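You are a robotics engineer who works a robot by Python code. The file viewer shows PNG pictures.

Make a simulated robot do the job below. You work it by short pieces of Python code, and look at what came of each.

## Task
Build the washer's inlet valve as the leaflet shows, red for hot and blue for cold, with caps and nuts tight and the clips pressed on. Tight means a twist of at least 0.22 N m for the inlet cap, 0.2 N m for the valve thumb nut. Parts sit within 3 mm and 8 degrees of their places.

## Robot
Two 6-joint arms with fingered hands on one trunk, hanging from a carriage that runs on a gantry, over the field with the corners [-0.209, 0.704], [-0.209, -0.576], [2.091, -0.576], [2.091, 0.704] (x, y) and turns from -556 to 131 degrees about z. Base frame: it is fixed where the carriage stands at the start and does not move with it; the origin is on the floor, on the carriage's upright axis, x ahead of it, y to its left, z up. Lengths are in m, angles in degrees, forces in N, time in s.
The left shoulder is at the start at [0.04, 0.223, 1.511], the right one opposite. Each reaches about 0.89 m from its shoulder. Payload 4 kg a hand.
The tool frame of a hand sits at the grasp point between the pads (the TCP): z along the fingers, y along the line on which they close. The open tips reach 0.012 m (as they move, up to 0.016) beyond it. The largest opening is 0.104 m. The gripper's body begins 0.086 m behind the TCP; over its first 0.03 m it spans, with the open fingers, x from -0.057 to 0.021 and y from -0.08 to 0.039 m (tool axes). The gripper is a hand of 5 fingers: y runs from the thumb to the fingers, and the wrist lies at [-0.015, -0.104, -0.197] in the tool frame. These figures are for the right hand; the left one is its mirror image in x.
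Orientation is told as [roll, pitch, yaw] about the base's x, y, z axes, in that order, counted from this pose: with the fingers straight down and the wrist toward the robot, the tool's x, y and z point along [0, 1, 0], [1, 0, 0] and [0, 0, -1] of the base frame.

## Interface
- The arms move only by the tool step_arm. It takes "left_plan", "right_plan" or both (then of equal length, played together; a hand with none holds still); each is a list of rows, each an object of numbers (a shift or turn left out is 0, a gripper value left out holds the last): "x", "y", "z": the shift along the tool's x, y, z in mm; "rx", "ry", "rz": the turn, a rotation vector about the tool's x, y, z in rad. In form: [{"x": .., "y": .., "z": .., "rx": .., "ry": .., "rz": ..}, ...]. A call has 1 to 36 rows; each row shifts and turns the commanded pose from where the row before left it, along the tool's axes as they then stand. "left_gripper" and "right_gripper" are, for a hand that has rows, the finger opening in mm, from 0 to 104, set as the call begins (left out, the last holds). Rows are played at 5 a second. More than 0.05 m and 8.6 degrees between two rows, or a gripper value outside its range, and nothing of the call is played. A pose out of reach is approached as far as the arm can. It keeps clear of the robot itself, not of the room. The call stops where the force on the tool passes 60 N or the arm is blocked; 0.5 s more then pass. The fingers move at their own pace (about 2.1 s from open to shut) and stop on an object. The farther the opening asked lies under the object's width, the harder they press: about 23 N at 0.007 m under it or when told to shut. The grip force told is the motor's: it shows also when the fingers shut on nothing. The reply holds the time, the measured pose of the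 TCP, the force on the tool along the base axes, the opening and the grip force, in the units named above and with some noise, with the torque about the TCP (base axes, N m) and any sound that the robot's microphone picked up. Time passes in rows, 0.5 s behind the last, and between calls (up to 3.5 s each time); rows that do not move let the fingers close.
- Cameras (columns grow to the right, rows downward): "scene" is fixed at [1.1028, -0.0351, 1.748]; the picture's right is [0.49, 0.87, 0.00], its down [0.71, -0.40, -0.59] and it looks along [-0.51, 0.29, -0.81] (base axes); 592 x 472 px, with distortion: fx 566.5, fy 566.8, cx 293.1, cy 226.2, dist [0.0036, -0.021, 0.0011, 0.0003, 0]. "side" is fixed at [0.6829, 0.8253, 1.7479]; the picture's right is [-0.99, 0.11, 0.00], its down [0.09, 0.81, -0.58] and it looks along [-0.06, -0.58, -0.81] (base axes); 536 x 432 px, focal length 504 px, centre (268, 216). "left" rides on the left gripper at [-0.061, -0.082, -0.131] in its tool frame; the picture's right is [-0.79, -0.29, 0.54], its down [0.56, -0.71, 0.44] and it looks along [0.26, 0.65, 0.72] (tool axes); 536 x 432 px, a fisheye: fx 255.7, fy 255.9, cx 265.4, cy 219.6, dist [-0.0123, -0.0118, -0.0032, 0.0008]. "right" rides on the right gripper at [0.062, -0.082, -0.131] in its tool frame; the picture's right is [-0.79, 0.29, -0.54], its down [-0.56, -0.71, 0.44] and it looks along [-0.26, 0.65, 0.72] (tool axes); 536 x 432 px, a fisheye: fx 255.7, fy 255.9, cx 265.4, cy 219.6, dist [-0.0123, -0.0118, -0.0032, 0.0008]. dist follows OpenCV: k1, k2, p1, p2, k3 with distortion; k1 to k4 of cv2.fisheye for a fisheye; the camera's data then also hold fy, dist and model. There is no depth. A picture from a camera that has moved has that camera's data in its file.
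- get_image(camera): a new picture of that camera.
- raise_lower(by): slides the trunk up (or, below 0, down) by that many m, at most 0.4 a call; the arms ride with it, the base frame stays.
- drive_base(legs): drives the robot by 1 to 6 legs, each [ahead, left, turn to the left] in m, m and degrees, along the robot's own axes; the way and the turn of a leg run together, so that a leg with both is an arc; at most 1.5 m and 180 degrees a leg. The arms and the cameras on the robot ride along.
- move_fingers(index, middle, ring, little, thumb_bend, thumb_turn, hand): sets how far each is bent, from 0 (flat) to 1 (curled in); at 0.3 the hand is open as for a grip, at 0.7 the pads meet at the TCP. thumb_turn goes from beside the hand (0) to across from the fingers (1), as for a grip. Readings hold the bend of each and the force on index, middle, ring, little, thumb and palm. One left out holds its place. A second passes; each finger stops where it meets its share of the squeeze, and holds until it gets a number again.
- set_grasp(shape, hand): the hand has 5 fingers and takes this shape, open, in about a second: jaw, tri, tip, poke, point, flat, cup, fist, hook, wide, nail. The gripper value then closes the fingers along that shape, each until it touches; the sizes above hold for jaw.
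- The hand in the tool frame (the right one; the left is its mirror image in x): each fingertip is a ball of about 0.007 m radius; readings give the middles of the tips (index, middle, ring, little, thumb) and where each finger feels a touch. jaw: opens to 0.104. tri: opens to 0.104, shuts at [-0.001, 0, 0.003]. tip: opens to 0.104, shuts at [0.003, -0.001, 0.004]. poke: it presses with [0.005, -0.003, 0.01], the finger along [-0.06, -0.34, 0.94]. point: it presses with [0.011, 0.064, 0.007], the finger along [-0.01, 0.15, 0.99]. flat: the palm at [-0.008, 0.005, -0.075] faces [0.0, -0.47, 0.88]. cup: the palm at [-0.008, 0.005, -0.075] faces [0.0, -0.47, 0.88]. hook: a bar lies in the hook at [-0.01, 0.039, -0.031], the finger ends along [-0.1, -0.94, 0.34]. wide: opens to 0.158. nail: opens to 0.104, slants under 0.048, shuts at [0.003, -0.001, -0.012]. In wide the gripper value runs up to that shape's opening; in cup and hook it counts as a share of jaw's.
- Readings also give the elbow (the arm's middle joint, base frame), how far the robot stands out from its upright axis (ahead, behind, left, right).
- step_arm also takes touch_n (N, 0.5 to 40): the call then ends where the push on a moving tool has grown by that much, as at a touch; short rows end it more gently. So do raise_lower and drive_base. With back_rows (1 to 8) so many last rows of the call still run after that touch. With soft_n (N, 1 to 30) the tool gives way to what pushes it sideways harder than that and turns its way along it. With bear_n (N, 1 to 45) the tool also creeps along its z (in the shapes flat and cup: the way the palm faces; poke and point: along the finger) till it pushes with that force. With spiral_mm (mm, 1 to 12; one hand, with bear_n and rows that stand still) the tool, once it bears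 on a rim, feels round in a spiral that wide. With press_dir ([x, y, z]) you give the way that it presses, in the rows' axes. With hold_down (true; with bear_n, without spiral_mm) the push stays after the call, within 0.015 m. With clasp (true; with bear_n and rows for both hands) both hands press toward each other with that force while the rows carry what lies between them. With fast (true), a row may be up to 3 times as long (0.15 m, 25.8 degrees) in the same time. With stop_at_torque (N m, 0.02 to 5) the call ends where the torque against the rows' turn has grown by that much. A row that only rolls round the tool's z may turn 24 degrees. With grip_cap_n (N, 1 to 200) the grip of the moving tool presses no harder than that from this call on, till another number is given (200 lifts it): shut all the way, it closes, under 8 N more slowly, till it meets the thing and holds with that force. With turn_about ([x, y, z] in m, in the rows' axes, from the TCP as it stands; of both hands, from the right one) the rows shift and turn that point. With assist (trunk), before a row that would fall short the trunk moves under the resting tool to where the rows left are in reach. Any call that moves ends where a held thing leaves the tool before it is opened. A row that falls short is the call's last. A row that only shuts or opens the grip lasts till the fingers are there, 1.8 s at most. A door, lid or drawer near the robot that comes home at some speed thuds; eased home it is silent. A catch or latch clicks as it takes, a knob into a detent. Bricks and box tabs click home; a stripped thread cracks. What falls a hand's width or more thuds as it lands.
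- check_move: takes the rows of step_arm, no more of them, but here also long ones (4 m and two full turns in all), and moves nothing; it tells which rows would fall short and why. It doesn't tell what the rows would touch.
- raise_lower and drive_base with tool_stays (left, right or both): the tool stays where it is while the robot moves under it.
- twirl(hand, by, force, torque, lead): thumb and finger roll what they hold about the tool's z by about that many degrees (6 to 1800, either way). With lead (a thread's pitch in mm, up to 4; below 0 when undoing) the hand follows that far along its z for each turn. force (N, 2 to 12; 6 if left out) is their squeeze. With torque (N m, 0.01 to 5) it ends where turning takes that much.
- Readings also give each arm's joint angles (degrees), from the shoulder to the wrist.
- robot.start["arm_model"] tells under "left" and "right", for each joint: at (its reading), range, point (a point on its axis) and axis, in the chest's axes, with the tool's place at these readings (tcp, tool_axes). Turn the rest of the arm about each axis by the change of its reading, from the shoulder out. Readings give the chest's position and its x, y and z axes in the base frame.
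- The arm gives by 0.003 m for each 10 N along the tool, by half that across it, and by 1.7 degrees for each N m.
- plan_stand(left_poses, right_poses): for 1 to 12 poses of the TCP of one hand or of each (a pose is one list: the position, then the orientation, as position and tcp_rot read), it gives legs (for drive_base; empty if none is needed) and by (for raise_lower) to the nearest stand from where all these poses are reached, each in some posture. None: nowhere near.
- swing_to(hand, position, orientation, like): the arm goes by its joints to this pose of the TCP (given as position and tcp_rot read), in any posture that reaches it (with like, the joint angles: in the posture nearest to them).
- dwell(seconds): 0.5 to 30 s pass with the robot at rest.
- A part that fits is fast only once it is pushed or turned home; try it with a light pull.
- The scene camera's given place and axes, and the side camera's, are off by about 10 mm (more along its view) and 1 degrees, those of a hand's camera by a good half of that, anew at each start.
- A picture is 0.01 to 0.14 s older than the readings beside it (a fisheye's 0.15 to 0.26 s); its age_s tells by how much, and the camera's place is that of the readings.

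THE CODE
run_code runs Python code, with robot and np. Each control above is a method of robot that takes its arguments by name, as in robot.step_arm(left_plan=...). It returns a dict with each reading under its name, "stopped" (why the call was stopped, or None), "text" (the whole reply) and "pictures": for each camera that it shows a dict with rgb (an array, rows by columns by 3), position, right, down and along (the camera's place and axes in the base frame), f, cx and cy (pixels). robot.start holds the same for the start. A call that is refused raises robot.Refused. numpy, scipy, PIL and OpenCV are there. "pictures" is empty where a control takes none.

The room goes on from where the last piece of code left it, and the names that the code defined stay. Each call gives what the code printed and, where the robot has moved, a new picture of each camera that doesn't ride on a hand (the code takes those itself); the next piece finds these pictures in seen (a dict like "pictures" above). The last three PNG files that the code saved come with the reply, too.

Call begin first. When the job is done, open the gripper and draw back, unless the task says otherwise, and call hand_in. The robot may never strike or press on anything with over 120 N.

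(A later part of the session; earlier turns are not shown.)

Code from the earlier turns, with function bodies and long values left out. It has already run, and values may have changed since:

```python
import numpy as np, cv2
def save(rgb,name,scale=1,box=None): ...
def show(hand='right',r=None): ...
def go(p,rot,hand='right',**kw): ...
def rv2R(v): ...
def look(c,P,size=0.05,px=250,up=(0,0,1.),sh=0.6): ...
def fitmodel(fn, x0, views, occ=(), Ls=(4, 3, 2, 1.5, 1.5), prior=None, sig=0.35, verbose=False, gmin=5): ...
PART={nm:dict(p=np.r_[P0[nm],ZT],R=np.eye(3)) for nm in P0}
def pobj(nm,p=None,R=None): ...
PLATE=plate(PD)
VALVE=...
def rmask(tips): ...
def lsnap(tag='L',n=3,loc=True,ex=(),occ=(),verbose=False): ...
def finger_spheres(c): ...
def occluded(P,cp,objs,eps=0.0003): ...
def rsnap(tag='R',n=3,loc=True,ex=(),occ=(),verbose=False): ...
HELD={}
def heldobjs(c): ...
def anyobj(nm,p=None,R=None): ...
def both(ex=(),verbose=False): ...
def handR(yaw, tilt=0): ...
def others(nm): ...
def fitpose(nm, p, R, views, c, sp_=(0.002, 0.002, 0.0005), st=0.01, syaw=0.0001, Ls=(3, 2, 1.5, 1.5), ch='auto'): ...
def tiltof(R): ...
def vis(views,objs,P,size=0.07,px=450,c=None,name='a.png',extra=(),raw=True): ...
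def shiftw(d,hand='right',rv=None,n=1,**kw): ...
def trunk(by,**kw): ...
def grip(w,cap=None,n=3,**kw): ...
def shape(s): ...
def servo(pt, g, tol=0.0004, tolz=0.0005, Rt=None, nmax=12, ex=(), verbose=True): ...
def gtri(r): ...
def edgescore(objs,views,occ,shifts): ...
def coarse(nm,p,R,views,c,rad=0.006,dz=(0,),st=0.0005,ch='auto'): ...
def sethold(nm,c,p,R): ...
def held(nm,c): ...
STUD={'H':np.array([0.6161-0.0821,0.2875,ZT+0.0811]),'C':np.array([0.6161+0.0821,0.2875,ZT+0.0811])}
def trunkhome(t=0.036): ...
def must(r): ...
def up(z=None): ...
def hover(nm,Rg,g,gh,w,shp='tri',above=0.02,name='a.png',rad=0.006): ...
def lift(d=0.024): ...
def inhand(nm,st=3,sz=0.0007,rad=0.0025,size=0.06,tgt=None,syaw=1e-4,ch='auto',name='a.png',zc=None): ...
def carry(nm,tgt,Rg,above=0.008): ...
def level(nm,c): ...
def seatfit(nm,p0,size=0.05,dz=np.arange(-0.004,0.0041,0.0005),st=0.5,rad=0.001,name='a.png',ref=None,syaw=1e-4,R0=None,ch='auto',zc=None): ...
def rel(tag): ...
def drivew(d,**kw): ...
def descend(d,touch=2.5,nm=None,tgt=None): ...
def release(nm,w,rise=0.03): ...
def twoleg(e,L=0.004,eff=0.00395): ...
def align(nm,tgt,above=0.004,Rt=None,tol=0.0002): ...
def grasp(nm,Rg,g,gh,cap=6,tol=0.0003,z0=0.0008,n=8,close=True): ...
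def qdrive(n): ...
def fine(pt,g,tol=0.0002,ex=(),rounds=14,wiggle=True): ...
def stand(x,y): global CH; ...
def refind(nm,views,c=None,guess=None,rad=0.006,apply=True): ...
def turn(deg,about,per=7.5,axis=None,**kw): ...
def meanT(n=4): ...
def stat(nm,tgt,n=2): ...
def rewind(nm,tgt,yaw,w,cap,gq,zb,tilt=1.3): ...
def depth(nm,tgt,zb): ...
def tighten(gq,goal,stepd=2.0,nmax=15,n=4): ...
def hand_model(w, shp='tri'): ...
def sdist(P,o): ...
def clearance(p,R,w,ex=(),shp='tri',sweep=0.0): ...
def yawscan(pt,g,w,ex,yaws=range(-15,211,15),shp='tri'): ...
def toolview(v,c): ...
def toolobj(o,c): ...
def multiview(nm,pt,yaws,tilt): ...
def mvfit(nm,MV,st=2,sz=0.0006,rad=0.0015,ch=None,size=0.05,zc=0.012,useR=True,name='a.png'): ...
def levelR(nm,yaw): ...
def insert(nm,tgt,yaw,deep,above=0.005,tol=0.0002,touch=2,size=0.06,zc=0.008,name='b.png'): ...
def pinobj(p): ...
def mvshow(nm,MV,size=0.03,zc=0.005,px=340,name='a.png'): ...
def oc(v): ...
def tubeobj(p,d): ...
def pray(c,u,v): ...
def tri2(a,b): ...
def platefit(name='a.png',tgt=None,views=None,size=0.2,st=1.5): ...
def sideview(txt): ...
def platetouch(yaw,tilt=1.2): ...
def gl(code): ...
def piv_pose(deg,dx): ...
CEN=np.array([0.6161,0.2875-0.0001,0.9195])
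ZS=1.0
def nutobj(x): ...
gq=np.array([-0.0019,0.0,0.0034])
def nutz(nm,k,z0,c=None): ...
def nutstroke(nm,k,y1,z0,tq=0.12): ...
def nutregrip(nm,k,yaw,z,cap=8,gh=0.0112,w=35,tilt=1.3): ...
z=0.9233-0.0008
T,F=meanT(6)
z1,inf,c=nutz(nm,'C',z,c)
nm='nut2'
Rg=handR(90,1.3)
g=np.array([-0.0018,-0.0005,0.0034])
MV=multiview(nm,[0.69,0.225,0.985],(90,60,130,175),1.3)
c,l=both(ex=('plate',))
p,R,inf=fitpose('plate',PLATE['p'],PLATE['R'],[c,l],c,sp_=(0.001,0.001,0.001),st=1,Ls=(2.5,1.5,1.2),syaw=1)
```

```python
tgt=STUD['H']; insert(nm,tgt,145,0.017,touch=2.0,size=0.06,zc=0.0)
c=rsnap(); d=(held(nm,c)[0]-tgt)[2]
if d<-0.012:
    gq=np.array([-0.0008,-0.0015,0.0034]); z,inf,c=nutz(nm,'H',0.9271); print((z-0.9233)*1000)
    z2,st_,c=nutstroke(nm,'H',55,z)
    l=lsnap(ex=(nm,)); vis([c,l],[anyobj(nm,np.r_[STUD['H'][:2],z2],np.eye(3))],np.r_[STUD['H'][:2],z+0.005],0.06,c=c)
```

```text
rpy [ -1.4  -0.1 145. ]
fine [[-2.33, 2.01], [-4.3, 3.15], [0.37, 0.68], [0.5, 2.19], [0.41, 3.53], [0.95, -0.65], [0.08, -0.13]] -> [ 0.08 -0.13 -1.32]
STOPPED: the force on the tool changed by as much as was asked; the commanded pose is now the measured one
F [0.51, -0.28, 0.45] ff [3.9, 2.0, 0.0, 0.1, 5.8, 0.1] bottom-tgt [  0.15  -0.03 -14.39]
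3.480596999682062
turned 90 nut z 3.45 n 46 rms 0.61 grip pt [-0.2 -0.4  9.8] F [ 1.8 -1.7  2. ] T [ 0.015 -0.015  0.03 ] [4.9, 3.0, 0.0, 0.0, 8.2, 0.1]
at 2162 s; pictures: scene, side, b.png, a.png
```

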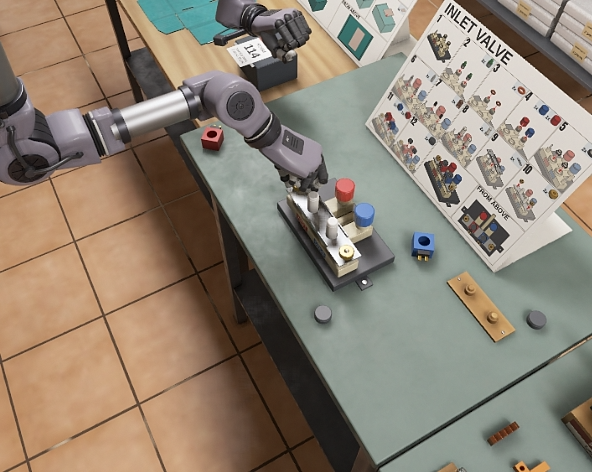

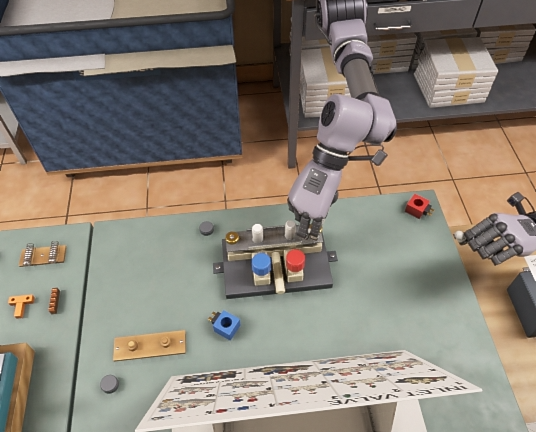

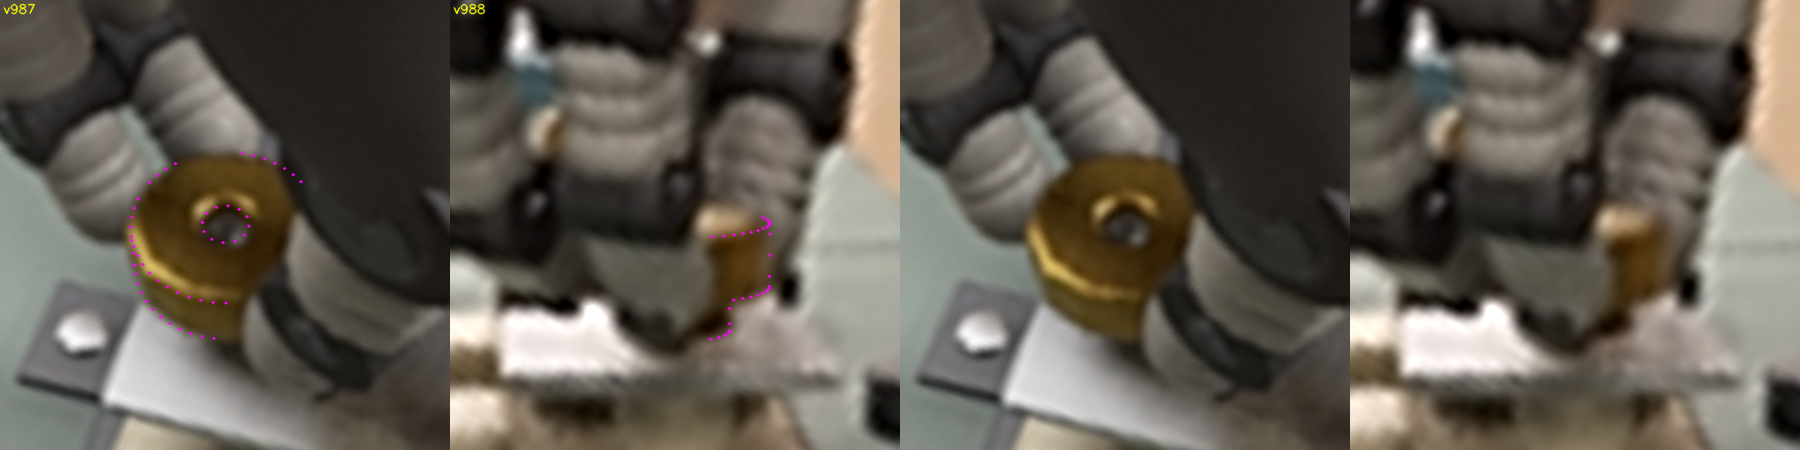

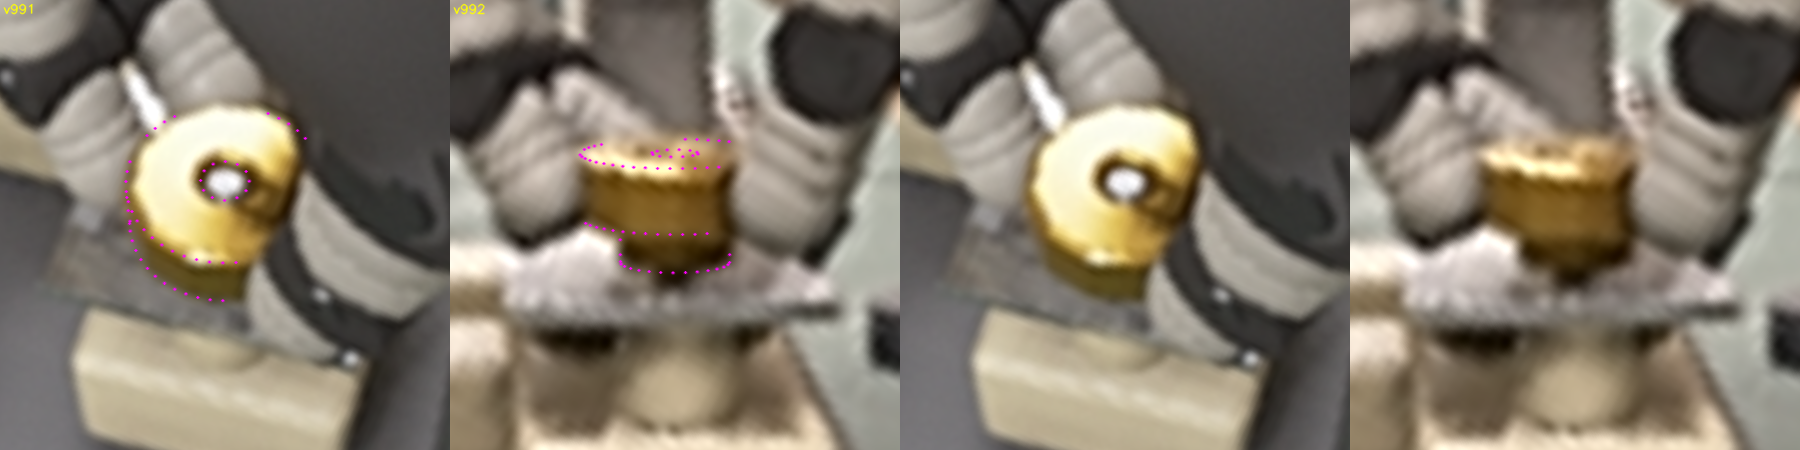

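```python
gq=np.array([-0.0017,-0.0005,0.0034]); z=0.9233+0.0033
for i in range(8):
    c=nutregrip(nm,'H',143,z,cap=9); z1,inf,c=nutz(nm,'H',z,c); print(' at regrip z %.2f'%((z1-0.9233)*1000),inf['n'],'hand %.2f'%(((c['p']+c['R']@gq)[2]-0.9233)*1000))
    z2,st_,c=nutstroke(nm,'H',55,z1,tq=0.11); z=0.5*(z1-0.00025)+0.5*z2
    if st_: break
l=lsnap(ex=(nm,)); vis([c,l],[anyobj(nm,np.r_[STUD['H'][:2],z],np.eye(3))],np.r_[STUD['H'][:2],z+0.005],0.06,c=c)
```

```text
at regrip z 3.55 45 hand 13.28
turned 88 nut z 3.29 n 43 rms 0.62 grip pt [-0.5  0.5  9.4] F [2.  0.2 3.2] T [-0.025  0.02   0.02 ] [6.3, 4.3, 0.0, 0.1, 8.7, 0.0]
 at regrip z 3.31 41 hand 13.87
turned 88 nut z 2.73 n 42 rms 0.71 grip pt [ 0.6 -0.1  9.9] F [-0.4 -0.7  4.4] T [-0.02   0.     0.025] [5.8, 3.7, 0.0, 0.0, 10.1, 0.0]
 at regrip z 3.10 44 hand 14.21
turned 88 nut z 2.24 n 42 rms 0.55 grip pt [ 0.3  0.1 11.4] F [ 1.2 -1.8  4. ] T [-0.015 -0.04   0.02 ] [5.6, 3.4, 0.1, 0.1, 9.7, 0.1]
 at regrip z 2.74 41 hand 14.11
turned 89 nut z 1.75 n 36 rms 0.38 grip pt [ 0.   0.2 11.5] F [ 0.3 -0.9  2.7] T [-0.04   0.025  0.015] [3.6, 4.9, 0.1, 0.0, 8.6, 0.1]
 at regrip z 2.36 43 hand 13.41
turned 88 nut z 1.63 n 33 rms 0.43 grip pt [-0.4  0.8 11. ] F [-2.2  1.4  3.6] T [ 0.035 -0.005  0.015] [6.6, 3.6, 0.0, 0.0, 8.9, 0.0]
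 at regrip z 2.04 44 hand 13.26
turned 89 nut z 1.32 n 38 rms 0.50 grip pt [ 0.2 -0.  11.3] F [-2.9  0.5  2.8] T [-0.015  0.025  0.03 ] [2.6, 4.8, 0.0, 0.0, 8.5, 0.0]
 at regrip z 2.07 43 hand 13.04
turned 88 nut z 1.20 n 35 rms 0.46 grip pt [ 0.2  0.4 11.5] F [-0.6  0.1  2.5] T [-0.01   0.     0.025] [4.7, 4.1, 0.1, 0.0, 8.2, 0.0]
 at regrip z 1.70 38 hand 12.56
turned 88 nut z 0.76 n 32 rms 0.47 grip pt [-0.5  0.6 10.9] F [0.5 1.2 2.7] T [-0.01  -0.005  0.02 ] [5.7, 4.6, 0.0, 0.1, 8.4, 0.0]
at 2282 s; pictures: scene, side, a.png
```

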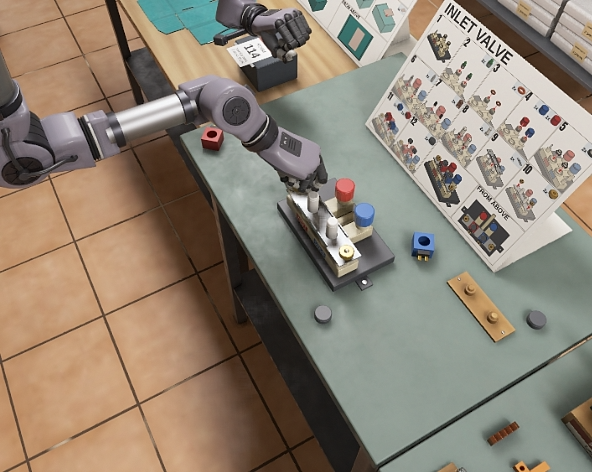

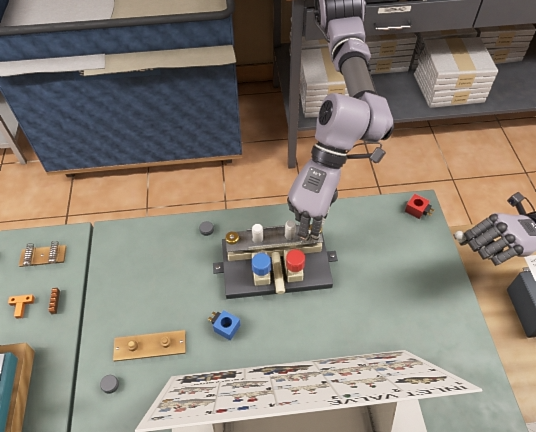

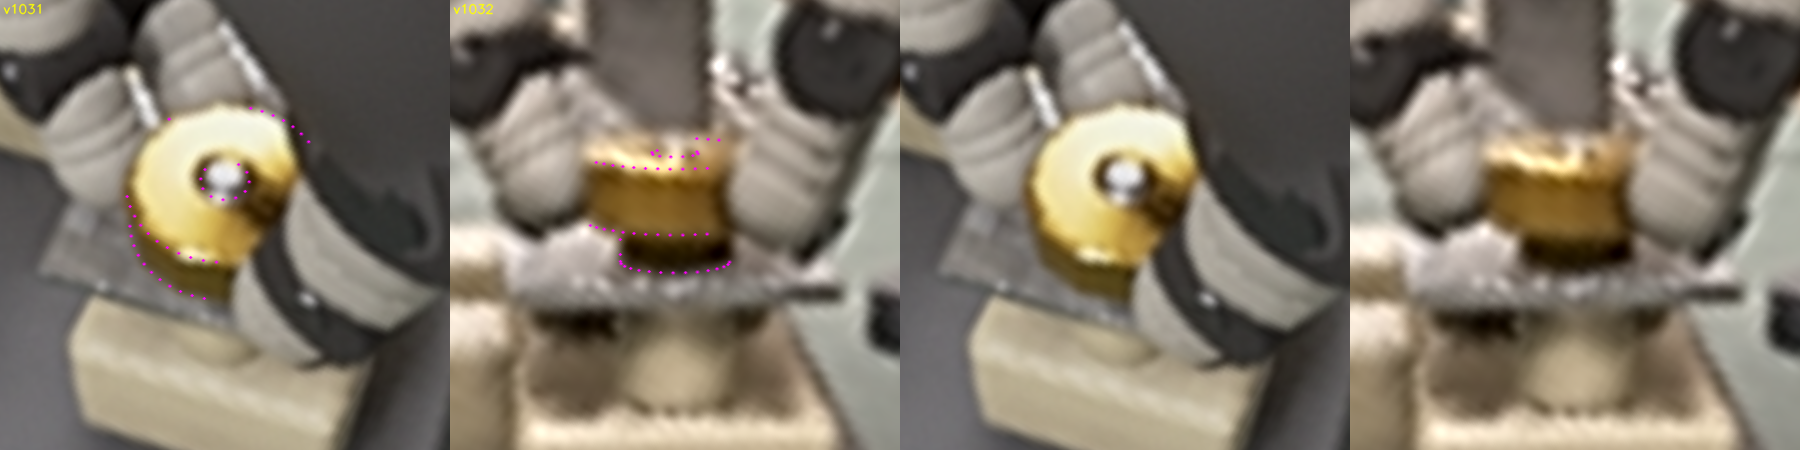

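```python
for i in range(10):
    c=nutregrip(nm,'H',143,z,cap=10); z1,inf,c=nutz(nm,'H',z,c); print(' at regrip z %.2f'%((z1-0.9233)*1000),inf['n'],'hand %.2f'%(((c['p']+c['R']@gq)[2]-0.9233)*1000))
    z2,st_,c=nutstroke(nm,'H',55,z1,tq=0.11); z=0.5*(z1-0.00025)+0.5*(z2+0.0004)
    if st_ or meanT(2)[0][2]>0.075: break
l=lsnap(ex=(nm,)); vis([c,l],[anyobj(nm,np.r_[STUD['H'][:2],z],np.eye(3))],np.r_[STUD['H'][:2],z+0.005],0.06,c=c)
```

```text
at regrip z 1.47 39 hand 12.81
turned 88 nut z 0.72 n 34 rms 0.39 grip pt [ 0.6  0.5 11.6] F [-2.5 -1.9  2.7] T [-0.055  0.035  0.02 ] [5.3, 3.2, 0.1, 0.0, 9.9, 0.1]
 at regrip z 1.25 36 hand 12.56
turned 88 nut z 0.47 n 34 rms 0.41 grip pt [-0.6  0.8 11.9] F [-0.4 -0.   2.6] T [-0.015  0.015  0.035] [6.6, 5.6, 0.0, 0.0, 11.1, 0.0]
 at regrip z 0.95 38 hand 11.99
turned 88 nut z 0.14 n 35 rms 0.44 grip pt [-0.4  0.2 11.4] F [1.2 1.7 2.3] T [-0.005  0.005  0.04 ] [6.4, 7.4, 0.0, 0.0, 9.2, 0.0]
 at regrip z 0.57 40 hand 12.16
turned 88 nut z 0.38 n 35 rms 0.33 grip pt [-0.4 -0.1 11.3] F [-0.8 -0.5  2.8] T [-0.02   0.025  0.075] [7.0, 3.1, 0.0, 0.0, 9.7, 0.1]
 at regrip z 0.42 38 hand 11.76
turned 88 nut z 0.27 n 35 rms 0.39 grip pt [ 0.5 -0.6 11.1] F [ 0.8 -1.7  2.7] T [-0.005  0.015  0.125] [8.4, 2.0, 0.1, 0.0, 11.0, 0.0]
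at 2368 s; pictures: scene, side, a.png
```

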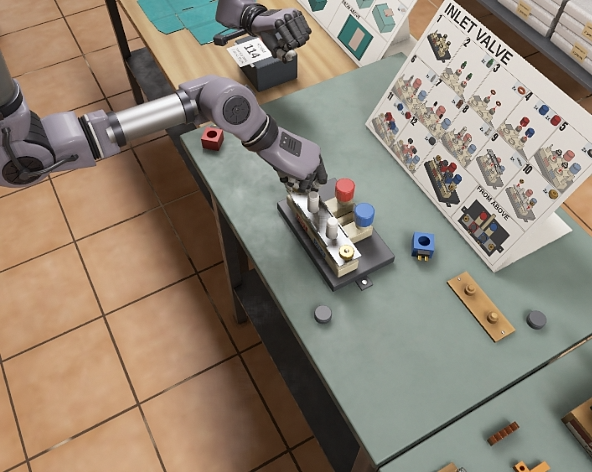

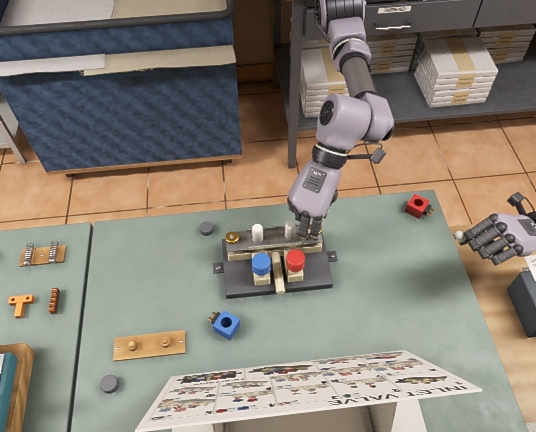

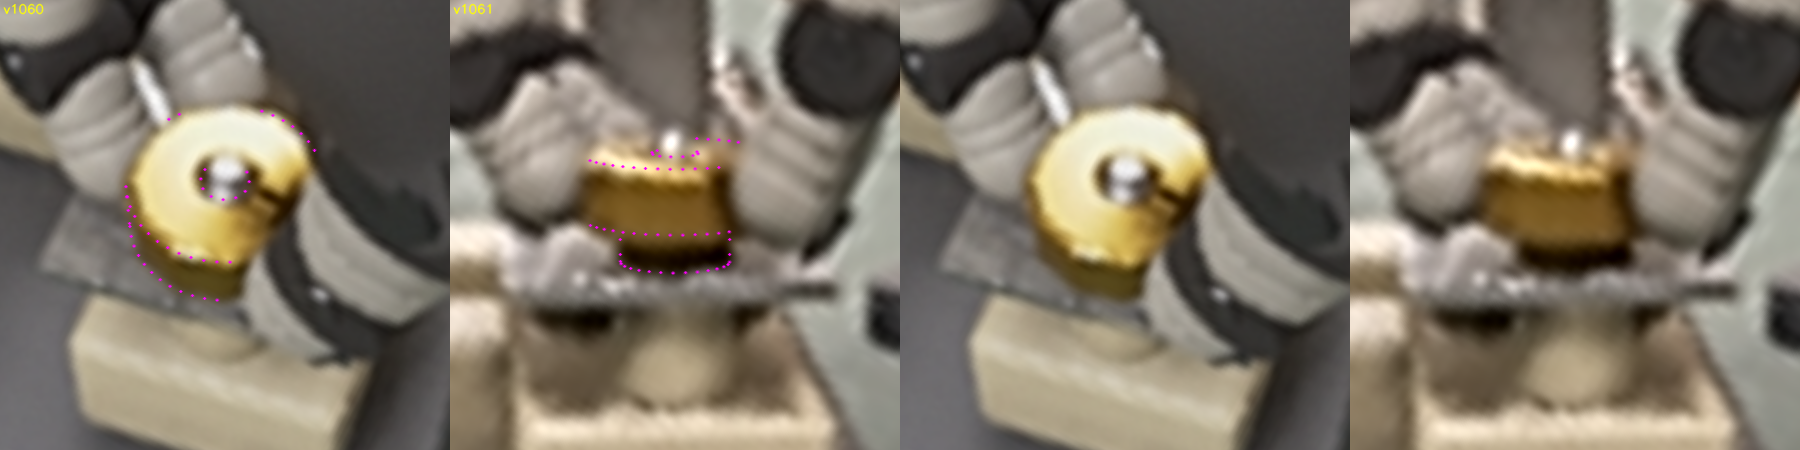

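```python
grip(36,n=4); HELD.clear(); PART[nm]['p']=np.r_[STUD['H'][:2],z]; PART[nm]['R']=np.eye(3)
must(shiftw([0,0,0.045])); Vn=[]
for (x_,y_,z_,yaw) in ((0.56,0.31,0.985,70),(0.60,0.32,0.99,100),(0.70,0.33,0.99,80),(0.64,0.30,0.99,150)):
    if go([x_,y_,z_],handR(yaw,0)) is not None: Vn.append(rsnap(ex=('plate','nut1','nut2')))
must(go([0.60,0.22,1.0],handR(100,0)))
l=lsnap(ex=('plate','nut1','nut2'))
def meas(Vn,l):
    oc=lambda v:[VALVE,pobj('tube1'),pobj('tube2')]+([finger_spheres(v)] if v is not l else [])
    def mk(x): return [anyobj('plate',PLATE['p']+x[:3],rv2R(x[3:6]/0.05)@PLATE['R']),anyobj('nut2',np.r_[STUD['H'][:2],0.923]+x[6:9],np.eye(3)),anyobj('nut1',np.r_[STUD['C'][:2],0.922]+x[9:12],np.eye(3))]
    x,inf=fitmodel(lambda x,v:mk(x),np.zeros(12),Vn+[l],oc,(2.5,1.5,1.2),prior=[0.001]*6+[0.0003,0.0003,0.001]*2)
    O=mk(x); print('plate',(O[0]['p']-CEN)*1000,tiltof(O[0]['R']),'top at studs',[round((O[0]['p']+O[0]['R']@[s*0.082,0,0.0039])[2]*1000,2) for s in (-1,1)],'nuts',O[1]['p']*1000,O[2]['p']*1000,inf['n'],inf['rms']); return O
O=meas(Vn,l)
save(np.hstack([look(l,np.r_[STUD['H'][:2],0.925],0.07,600)[0]]+[look(Vn[i],np.r_[STUD[k][:2],0.925],0.07,600)[0] for i,k in ((0,'H'),(2,'C'))]),'a.png')
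```

```text
plate [0.5111 0.9554 0.2024] [0.2 0.5] top at studs [np.float64(923.89), np.float64(923.31)] nuts [534.1523 287.6567 922.9915] [698.2117 287.3757 922.6737] 1703 0.23231178530505914
at 2381 s; pictures: scene, side, a.png
```

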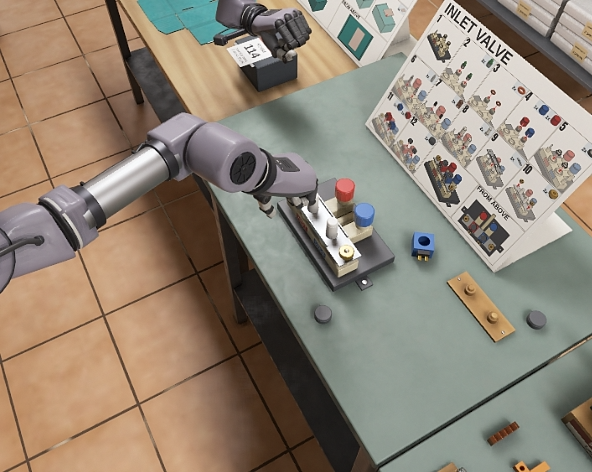

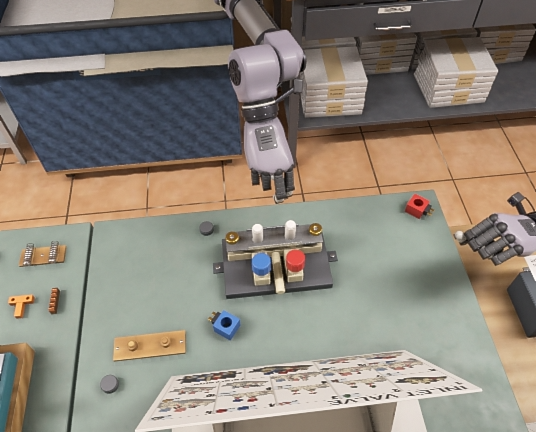

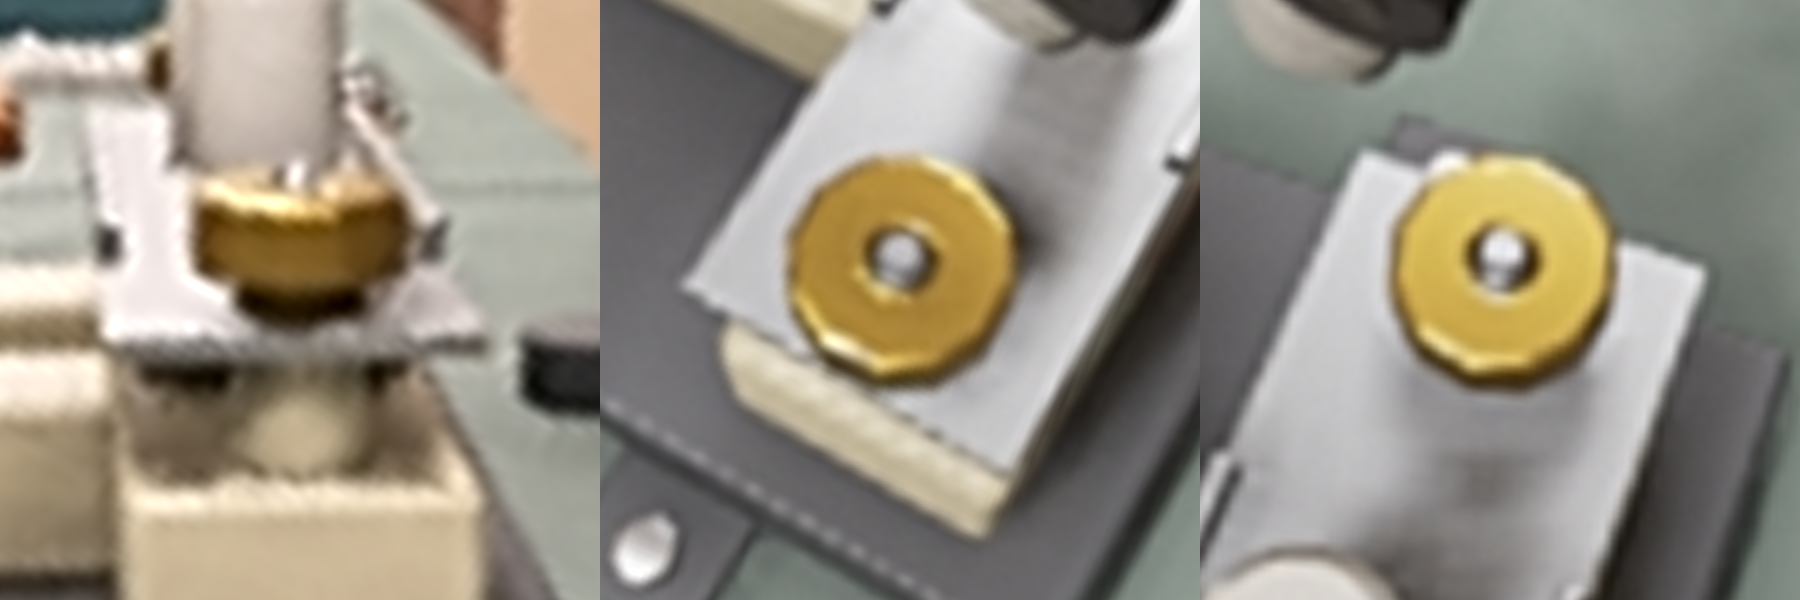

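```python
PLATE['p'],PLATE['R']=O[0]['p'],O[0]['R']; z=0.9230
def nutapproach(nm,k,yaw,z,cap=24,gh=0.0104,tilt=1.3):
    grip(36); Rg=handR(yaw,tilt); gp=np.r_[STUD[k][:2],z+gh]; t=gp-Rg@gq
    must(go([t[0],t[1],0.99],Rg)); must(go(t+[0,0,0.004],Rg,step_=0.012))
    c=servo(gp,gq,tol=0.0006,tolz=0.0006,Rt=Rg,nmax=5,ex=(nm,),verbose=False)
    grip(0,cap=cap,n=6); c=rsnap(ex=(nm,)); sethold(nm,c,np.r_[STUD[k][:2],z],np.eye(3)); print('hand',np.round((c['p']+c['R']@gq-np.r_[STUD[k][:2],z])*1000,1)); return c
c=nutapproach(nm,'H',140,z); show()
tighten(gq,0.29,stepd=3.5,nmax=22,n=3)
T,F=meanT(6); print(T,F); c=rsnap(); print(np.array(c['tips'])[[0,1,4]]*1000)
```

```text
hand [-0.3 -0.4 10.6]
right p [0.532, 0.2863, 0.9378] rot [0.0, -0.9, 140.1] F [-1.2, -1.6, -0.3] T [-0.01, 0.0, -0.08] w 0.0142 gf 23.2 ff [12.1, 10.3, 0.0, 0.0, 21.8, 0.1] q [-7.7, 23.5, 0.0, 102.4, 51.3, -67.4, -49.4]
yaw 136.7 Tz -0.029 F [-0.9 -3.3  0.6] ff [11.6, 10.6, 0.0, 0.0, 21.8, 0.1]
yaw 133.2 Tz 0.063 F [-1.2 -2.7  1.2] ff [11.9, 10.0, 0.0, 0.0, 20.8, 0.0]
yaw 130.1 Tz 0.097 F [-1.9 -2.9  0.7] ff [11.7, 10.4, 0.0, 0.1, 20.5, 0.0]
yaw 126.5 Tz 0.090 F [-1.5 -2.8  1. ] ff [11.7, 10.5, 0.1, 0.0, 20.7, 0.0]
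yaw 123.2 Tz 0.120 F [-3.2 -1.3  0.2] ff [12.4, 11.1, 0.0, 0.1, 20.0, 0.0]
yaw 119.5 Tz 0.122 F [-3.1 -2.   0.4] ff [12.5, 10.9, 0.0, 0.0, 20.7, 0.0]
yaw 116.0 Tz 0.105 F [-3.5 -1.6  0.7] ff [11.8, 12.0, 0.0, 0.0, 21.4, 0.0]
yaw 112.5 Tz 0.109 F [-3.  -1.6  1.6] ff [12.7, 11.1, 0.0, 0.0, 20.6, 0.1]
yaw 109.2 Tz 0.096 F [-3.5 -1.6  0.1] ff [11.7, 12.2, 0.0, 0.0, 21.6, 0.0]
yaw 105.4 Tz 0.139 F [-5.1 -1.3  0.4] ff [12.3, 12.2, 0.1, 0.0, 21.6, 0.0]
yaw 102.2 Tz 0.143 F [-2.3  0.3  0.1] ff [12.1, 13.0, 0.1, 0.0, 21.2, 0.0]
yaw 98.6 Tz 0.134 F [-3.3 -0.   2.3] ff [11.9, 11.5, 0.0, 0.0, 19.9, 0.0]
yaw 95.2 Tz 0.122 F [-4.5 -0.6  0.8] ff [11.7, 12.4, 0.1, 0.0, 21.8, 0.0]
yaw 91.6 Tz 0.119 F [-6.2 -1.7  2. ] ff [12.4, 11.9, 0.0, 0.0, 22.7, 0.0]
yaw 88.4 Tz 0.130 F [-4.1 -0.6  1.2] ff [11.6, 12.8, 0.0, 0.0, 22.1, 0.0]
yaw 85.0 Tz 0.131 F [-4.7  0.9  0.6] ff [11.4, 12.1, 0.0, 0.0, 20.4, 0.0]
yaw 81.4 Tz 0.140 F [-4.3  2.1  0.2] ff [11.3, 13.2, 0.1, 0.0, 20.3, 0.1]
yaw 77.7 Tz 0.127 F [-4.5  2.2  0.1] ff [11.5, 12.9, 0.0, 0.1, 20.4, 0.1]
yaw 74.4 Tz 0.134 F [-3.7  1.4  0.1] ff [11.1, 12.7, 0.0, 0.0, 20.5, 0.0]
yaw 71.1 Tz 0.114 F [-4.3  2.5  0.2] ff [11.5, 12.7, 0.0, 0.0, 20.2, 0.0]
yaw 67.5 Tz 0.157 F [-3.5  2.3  0.5] ff [12.3, 11.2, 0.0, 0.1, 20.4, 0.0]
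yaw 64.1 Tz 0.152 F [-4.7  2.3  0.4] ff [12.2, 11.9, 0.1, 0.0, 20.8, 0.0]
[0.0167 0.0083 0.1467] [-4.79    2.5933 -0.0083]
[[  6.5  12.7   3.8]
 [-10.1  15.1   3.7]
 [ -0.1 -17.1   3.5]]
at 2453 s; pictures: scene, side
```

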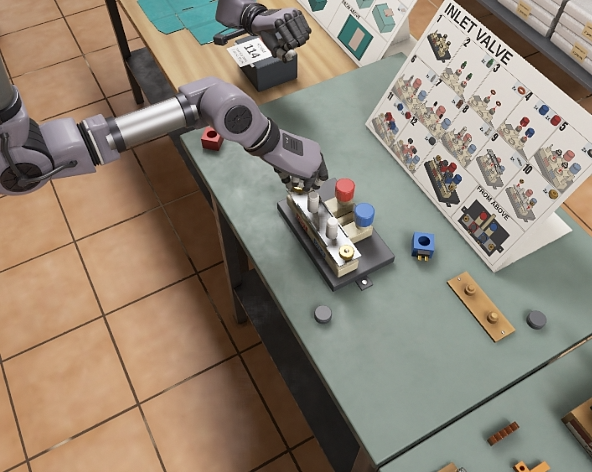

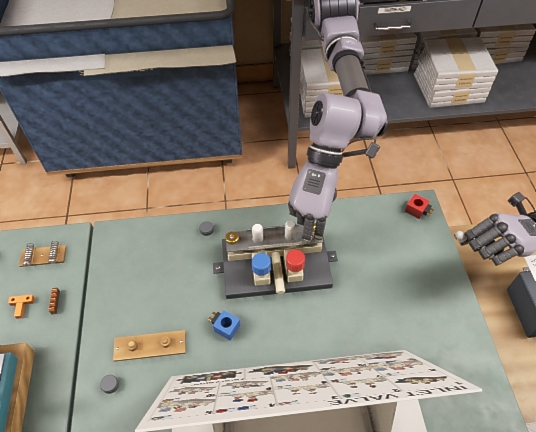

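```python
z=0.9228
c=nutregrip(nm,'H',140,z,cap=24,gh=0.0104); z1,inf,c=nutz(nm,'H',z,c); print('z %.2f'%((z1-0.9233)*1000),'hand',np.round((c['p']+c['R']@gq-np.r_[STUD['H'][:2],z])*1000,1))
tighten(gq,0.30,stepd=3.5,nmax=22,n=3)
T,F=meanT(6); print(T,F); c=rsnap(); print(np.array(c['tips'])[[0,1,4]]*1000)
```

```text
z -0.06 hand [-0.5 -0.5 10.3]
yaw 136.8 Tz 0.119 F [-0.7 -1.8  0.3] ff [12.6, 9.6, 0.0, 0.1, 20.8, 0.0]
yaw 133.2 Tz 0.146 F [-0.9 -2.2  0.8] ff [11.9, 8.0, 0.0, 0.0, 20.2, 0.0]
yaw 129.7 Tz 0.128 F [-1.4 -1.8 -2.5] ff [12.0, 7.6, 0.0, 0.0, 20.0, 0.1]
yaw 126.2 Tz 0.144 F [-0.5 -0.4 -3. ] ff [12.1, 7.9, 0.0, 0.1, 19.5, 0.1]
yaw 122.8 Tz 0.142 F [ 0.4  0.8 -1.3] ff [11.8, 8.2, 0.0, 0.1, 19.9, 0.0]
yaw 119.3 Tz 0.133 F [-1.5  1.6  0.1] ff [12.8, 7.7, 0.0, 0.0, 19.3, 0.0]
yaw 115.5 Tz 0.156 F [-0.2  0.5 -0.2] ff [12.0, 7.4, 0.1, 0.0, 20.3, 0.0]
yaw 112.5 Tz 0.153 F [-2.   0.1 -0.1] ff [12.7, 7.0, 0.0, 0.1, 19.4, 0.1]
yaw 109.0 Tz 0.143 F [0.2 0.1 0.1] ff [12.2, 7.8, 0.0, 0.1, 20.4, 0.0]
yaw 105.5 Tz 0.170 F [-0.9 -0.2  0.2] ff [13.1, 8.1, 0.0, 0.0, 21.4, 0.0]
yaw 101.9 Tz 0.107 F [-0.2  0.1 -2.1] ff [12.3, 8.1, 0.1, 0.0, 20.0, 0.0]
yaw 98.4 Tz 0.152 F [-1.6 -1.  -1.9] ff [12.2, 7.7, 0.0, 0.0, 20.8, 0.0]
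yaw 94.8 Tz 0.153 F [ 1.   0.  -2.9] ff [11.9, 9.5, 0.1, 0.0, 21.0, 0.1]
yaw 91.4 Tz 0.167 F [ 0.1 -0.4 -0. ] ff [12.5, 7.8, 0.0, 0.0, 20.5, 0.0]
yaw 87.9 Tz 0.170 F [ 0.2 -0.2 -0.1] ff [12.6, 8.0, 0.1, 0.1, 20.4, 0.0]
yaw 84.5 Tz 0.142 F [ 0.1  0.8 -0. ] ff [12.3, 8.6, 0.0, 0.0, 19.6, 0.1]
yaw 80.9 Tz 0.175 F [ 0.4  0.7 -0.5] ff [12.0, 9.3, 0.0, 0.1, 20.1, 0.0]
yaw 77.6 Tz 0.202 F [ 2.7 -0.7  0. ] ff [11.7, 9.3, 0.0, 0.0, 20.9, 0.0]
yaw 74.2 Tz 0.188 F [ 2.2 -2.4  0. ] ff [11.4, 9.0, 0.0, 0.0, 21.6, 0.0]
yaw 70.6 Tz 0.196 F [ 1.7 -2.6  0.2] ff [11.4, 8.7, 0.1, 0.0, 21.6, 0.1]
yaw 67.0 Tz 0.182 F [ 1.4 -2.6 -0.1] ff [11.3, 8.6, 0.0, 0.0, 21.2, 0.0]
yaw 63.5 Tz 0.176 F [ 2.  -1.3 -1.1] ff [10.9, 9.1, 0.0, 0.0, 20.2, 0.0]
[ 0.0217 -0.0183  0.1667] [ 1.6717 -2.0017 -0.7183]
[[  7.1  14.8   3.8]
 [-10.6  14.2   3.3]
 [ -0.2 -17.3   2.3]]
at 2523 s; pictures: scene, side
```

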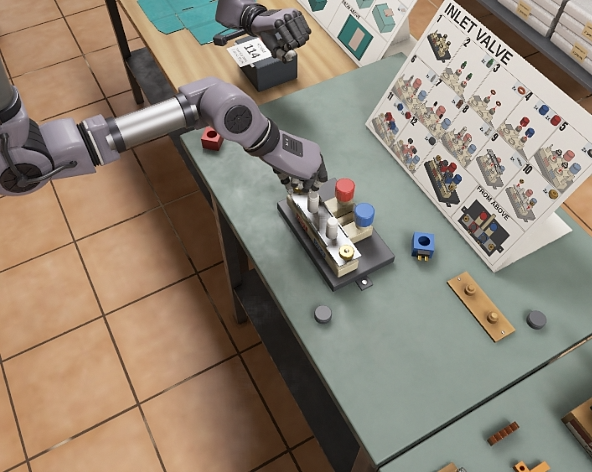

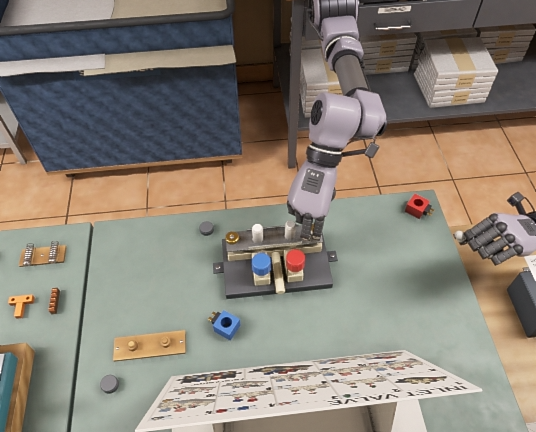

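```python
z=0.9226
c=nutregrip(nm,'H',140,z,cap=24,gh=0.0104); z1,inf,c=nutz(nm,'H',z,c); print('z %.2f'%((z1-0.9233)*1000),'hand',np.round((c['p']+c['R']@gq-np.r_[STUD['H'][:2],z])*1000,1))
tighten(gq,0.32,stepd=3.5,nmax=22,n=3)
T,F=meanT(6); print(T,F); c=rsnap(); print(np.array(c['tips'])[[0,1,4]]*1000)
```

```text
z -0.12 hand [-0.6 -0.5 10.2]
yaw 136.8 Tz 0.054 F [-0.8 -0.9  0.3] ff [9.7, 13.0, 0.1, 0.0, 21.9, 0.0]
yaw 133.3 Tz 0.163 F [-2.4  0.8  1.8] ff [11.2, 13.9, 0.0, 0.0, 20.5, 0.0]
yaw 129.9 Tz 0.189 F [-0.4  0.6  0.4] ff [10.0, 12.8, 0.1, 0.0, 19.7, 0.0]
yaw 126.2 Tz 0.181 F [-2.4 -1.8  3.2] ff [10.8, 12.4, 0.0, 0.0, 20.9, 0.1]
yaw 122.9 Tz 0.206 F [-1.3  0.   0. ] ff [9.8, 13.6, 0.0, 0.1, 20.7, 0.0]
yaw 119.4 Tz 0.187 F [-2.6 -0.7  2.7] ff [10.8, 14.6, 0.1, 0.0, 22.1, 0.0]
yaw 116.2 Tz 0.203 F [-2.7  1.8  0.2] ff [10.8, 14.8, 0.0, 0.0, 20.9, 0.1]
yaw 112.4 Tz 0.189 F [-3.2  0.1  0.8] ff [11.3, 13.0, 0.0, 0.1, 20.4, 0.0]
yaw 109.2 Tz 0.208 F [-2.5  0.7  0.1] ff [10.2, 14.8, 0.1, 0.0, 20.9, 0.1]
yaw 105.8 Tz 0.215 F [-2.8  1.1 -0. ] ff [10.4, 14.8, 0.0, 0.1, 20.7, 0.0]
yaw 102.1 Tz 0.204 F [-2.7  1.9 -0.1] ff [10.7, 14.6, 0.1, 0.0, 20.4, 0.0]
yaw 98.5 Tz 0.211 F [-3.6  1.9 -0.1] ff [11.0, 14.6, 0.0, 0.1, 20.7, 0.1]
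yaw 95.0 Tz 0.241 F [-3.1  1.9 -0. ] ff [10.7, 14.8, 0.1, 0.0, 20.7, 0.1]
yaw 91.8 Tz 0.234 F [-5.2  0.6  1.2] ff [12.0, 13.8, 0.0, 0.0, 21.5, 0.0]
yaw 88.0 Tz 0.220 F [-4.8  3.6 -0.1] ff [12.1, 14.9, 0.0, 0.0, 20.0, 0.1]
yaw 84.9 Tz 0.212 F [-5.3  2.4  0.1] ff [11.7, 14.6, 0.1, 0.0, 21.0, 0.0]
yaw 81.3 Tz 0.252 F [-3.8  2.8  0.1] ff [12.6, 14.0, 0.1, 0.0, 20.2, 0.0]
yaw 77.8 Tz 0.260 F [-5.   2.3  0.6] ff [12.5, 13.1, 0.0, 0.0, 20.0, 0.1]
yaw 74.6 Tz 0.274 F [-5.3  2.1 -0.1] ff [13.7, 13.3, 0.0, 0.0, 20.3, 0.0]
yaw 70.8 Tz 0.214 F [-3.7  4.2 -0. ] ff [14.9, 14.2, 0.0, 0.1, 20.3, 0.0]
yaw 67.3 Tz 0.244 F [-2.9  1.6  0.8] ff [13.9, 13.7, 0.1, 0.0, 21.3, 0.0]
yaw 63.8 Tz 0.251 F [-4.3  2.9 -0. ] ff [14.2, 13.4, 0.0, 0.0, 20.5, 0.0]
[0.045  0.015  0.2317] [-3.9667  3.0567  0.105 ]
[[  7.1  13.    3.4]
 [ -9.4  15.7   3.7]
 [ -0.7 -16.3   0.9]]
at 2595 s; pictures: scene, side
```

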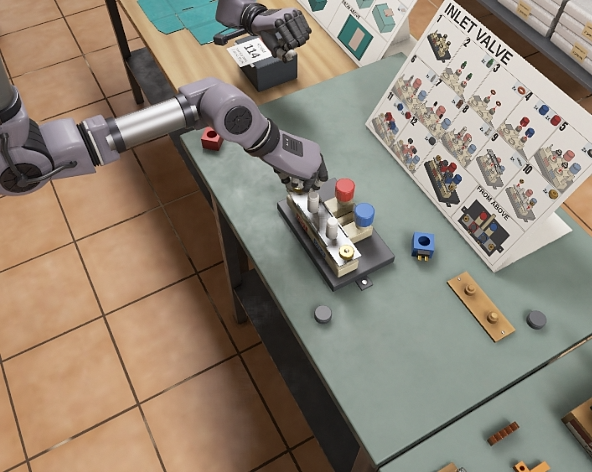

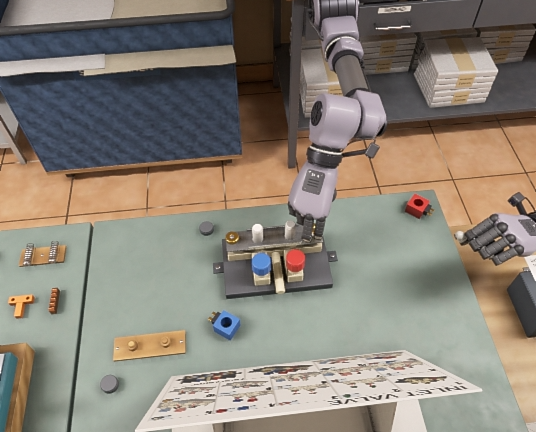

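```python
def survey():
    Vn=[]
    for (x_,y_,z_,yaw) in ((0.56,0.31,0.985,70),(0.53,0.27,0.985,130),(0.60,0.32,0.99,100),(0.70,0.33,0.99,80),(0.70,0.27,0.99,130),(0.64,0.30,0.99,150)):
        if go([x_,y_,z_],handR(yaw,0)) is not None: Vn.append(rsnap(ex=('plate','nut1','nut2')))
    must(go([0.60,0.22,1.0],handR(100,0)))
    l=lsnap(ex=('plate','nut1','nut2')); O=meas(Vn,l)
    save(np.hstack([look(l,np.r_[STUD['H'][:2],0.925],0.07,450)[0]]+[look(Vn[i],np.r_[STUD[k][:2],0.925],0.07,450)[0] for i,k in ((0,'H'),(1,'H'),(4,'C'))]),'a.png'); return Vn,l,O
grip(36,n=4); HELD.clear(); must(shiftw([0,0,0.045])); Vn,l,O=survey()
```

```text
plate [0.6245 1.05   0.1727] [ 0.1 -0.1] top at studs [np.float64(923.71), np.float64(923.43)] nuts [534.1788 287.6855 922.585 ] [698.2818 287.5271 922.4104] 2271 0.22672994132517338
at 2613 s; pictures: scene, side, a.png
```

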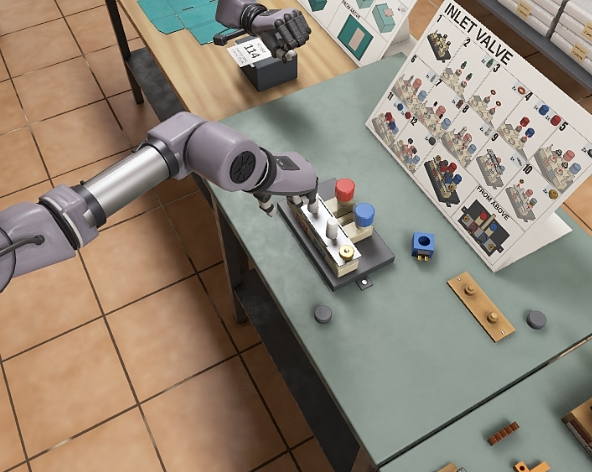

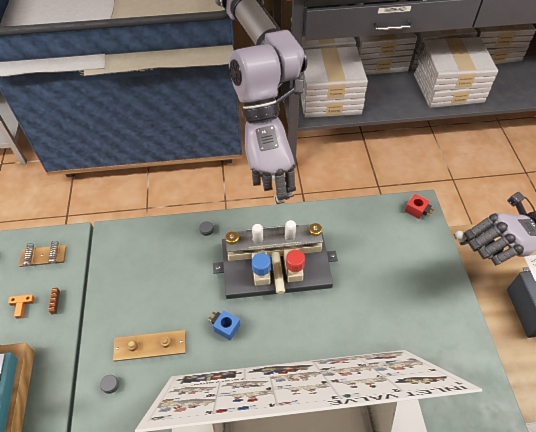

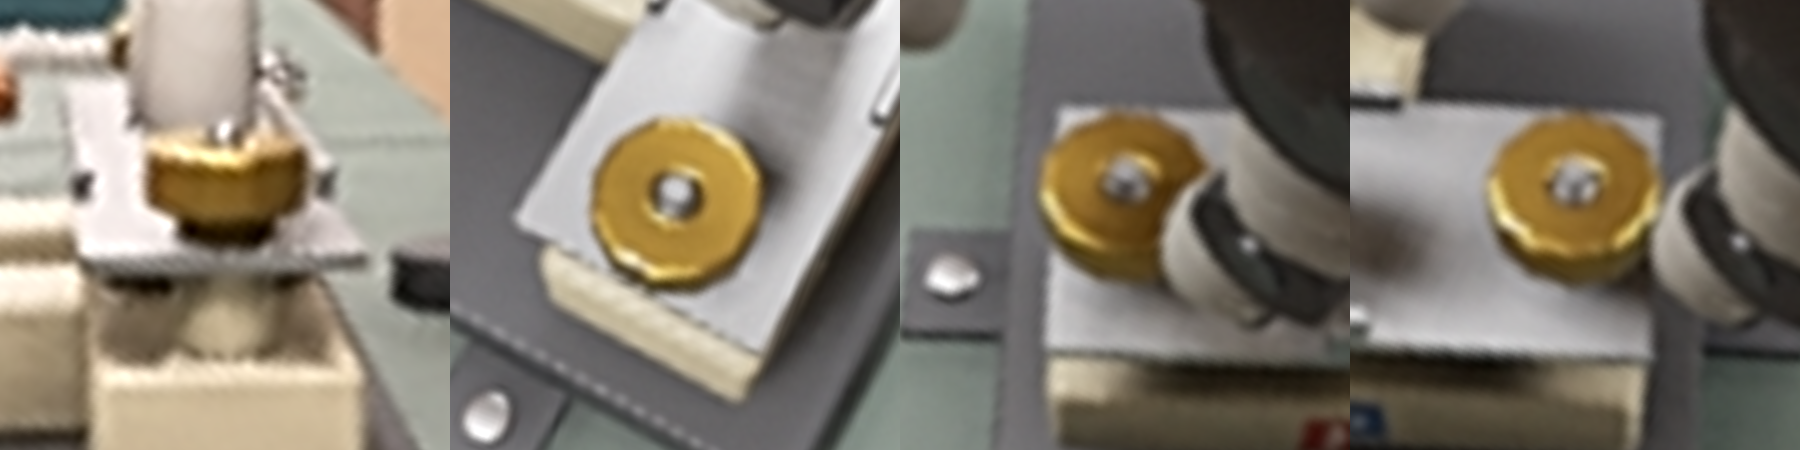

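```python
PLATE['p'],PLATE['R']=O[0]['p'],O[0]['R']; z=0.9226
c=nutapproach(nm,'H',140,z); 
tighten(gq,0.33,stepd=3.5,nmax=22,n=3)
T,F=meanT(6); print(T,F); c=rsnap(); print(np.array(c['tips'])[[0,1,4]]*1000)
```

```text
hand [-0.1  0.6 11. ]
yaw 136.7 Tz 0.056 F [-0.1  0.4  0.2] ff [10.7, 7.6, 0.0, 0.0, 15.6, 0.0]
yaw 133.1 Tz -0.070 F [-4.5 -0.2  0.8] ff [12.7, 11.8, 0.1, 0.1, 21.6, 0.1]
yaw 129.2 Tz -0.084 F [-5.5  0.2 -0. ] ff [12.5, 11.4, 0.0, 0.1, 19.4, 0.1]
yaw 126.2 Tz 0.023 F [-5.4  0.2  0.3] ff [12.6, 11.0, 0.0, 0.0, 18.6, 0.0]
yaw 123.0 Tz 0.129 F [-5.7 -1.5  0.9] ff [12.6, 10.2, 0.2, 0.0, 17.1, 0.1]
yaw 119.4 Tz 0.165 F [-7.4  0.8 -0.1] ff [13.3, 11.6, 0.0, 0.0, 16.9, 0.0]
yaw 115.9 Tz 0.261 F [-8.1 -0.3  0.8] ff [13.5, 11.7, 0.0, 0.0, 17.5, 0.0]
yaw 112.6 Tz 0.233 F [-6.7 -1.   0.7] ff [12.8, 11.8, 0.1, 0.1, 18.7, 0.0]
yaw 109.3 Tz 0.242 F [-8.  -0.2  0.3] ff [13.2, 11.8, 0.0, 0.1, 17.9, 0.1]
yaw 105.7 Tz 0.234 F [-6.9  1.  -0. ] ff [12.9, 11.5, 0.0, 0.0, 17.7, 0.0]
yaw 102.3 Tz 0.278 F [-7.4  1.2  0.1] ff [12.3, 12.5, 0.0, 0.0, 17.7, 0.0]
yaw 98.6 Tz 0.247 F [-9.5  2.6 -0.1] ff [12.2, 13.3, 0.0, 0.0, 17.4, 0.0]
yaw 95.2 Tz 0.287 F [-9.1  3.   0.2] ff [12.5, 13.5, 0.1, 0.0, 17.6, 0.0]
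yaw 91.7 Tz 0.251 F [-7.1  2.9 -0. ] ff [12.5, 13.5, 0.0, 0.0, 18.7, 0.1]
yaw 88.3 Tz 0.261 F [-7.4  1.2  0.3] ff [11.6, 12.9, 0.0, 0.0, 18.9, 0.1]
yaw 84.6 Tz 0.268 F [-9.5  2.3 -0. ] ff [12.2, 13.6, 0.1, 0.0, 18.4, 0.0]
yaw 80.8 Tz 0.058 F [-12.2   6.1  -0.2] ff [5.4, 14.2, 0.1, 0.1, 19.7, 0.1]
yaw 77.1 Tz -0.022 F [-14.7   4.5  -0.1] ff [3.6, 15.1, 0.0, 0.0, 22.8, 0.1]
yaw 73.6 Tz 0.005 F [-14.4   5.    0. ] ff [2.7, 16.5, 0.1, 0.0, 21.9, 0.0]
yaw 70.7 Tz 0.157 F [-16.1   5.3  -0. ] ff [8.7, 13.7, 0.1, 0.0, 18.9, 0.1]
yaw 67.0 Tz 0.133 F [-13.5   7.9  -1.6] ff [6.4, 15.4, 0.0, 0.1, 17.2, 0.1]
yaw 63.8 Tz 0.142 F [-12.9   9.3  -0.1] ff [7.8, 15.4, 0.1, 0.1, 16.8, 0.1]
[0.055  0.0033 0.15  ] [-12.5267   9.4617  -0.1133]
[[  5.2   4.9   2.2]
 [ -9.7  17.5   4.3]
 [ -1.2 -14.5   1.3]]
at 2684 s; pictures: scene, side
```

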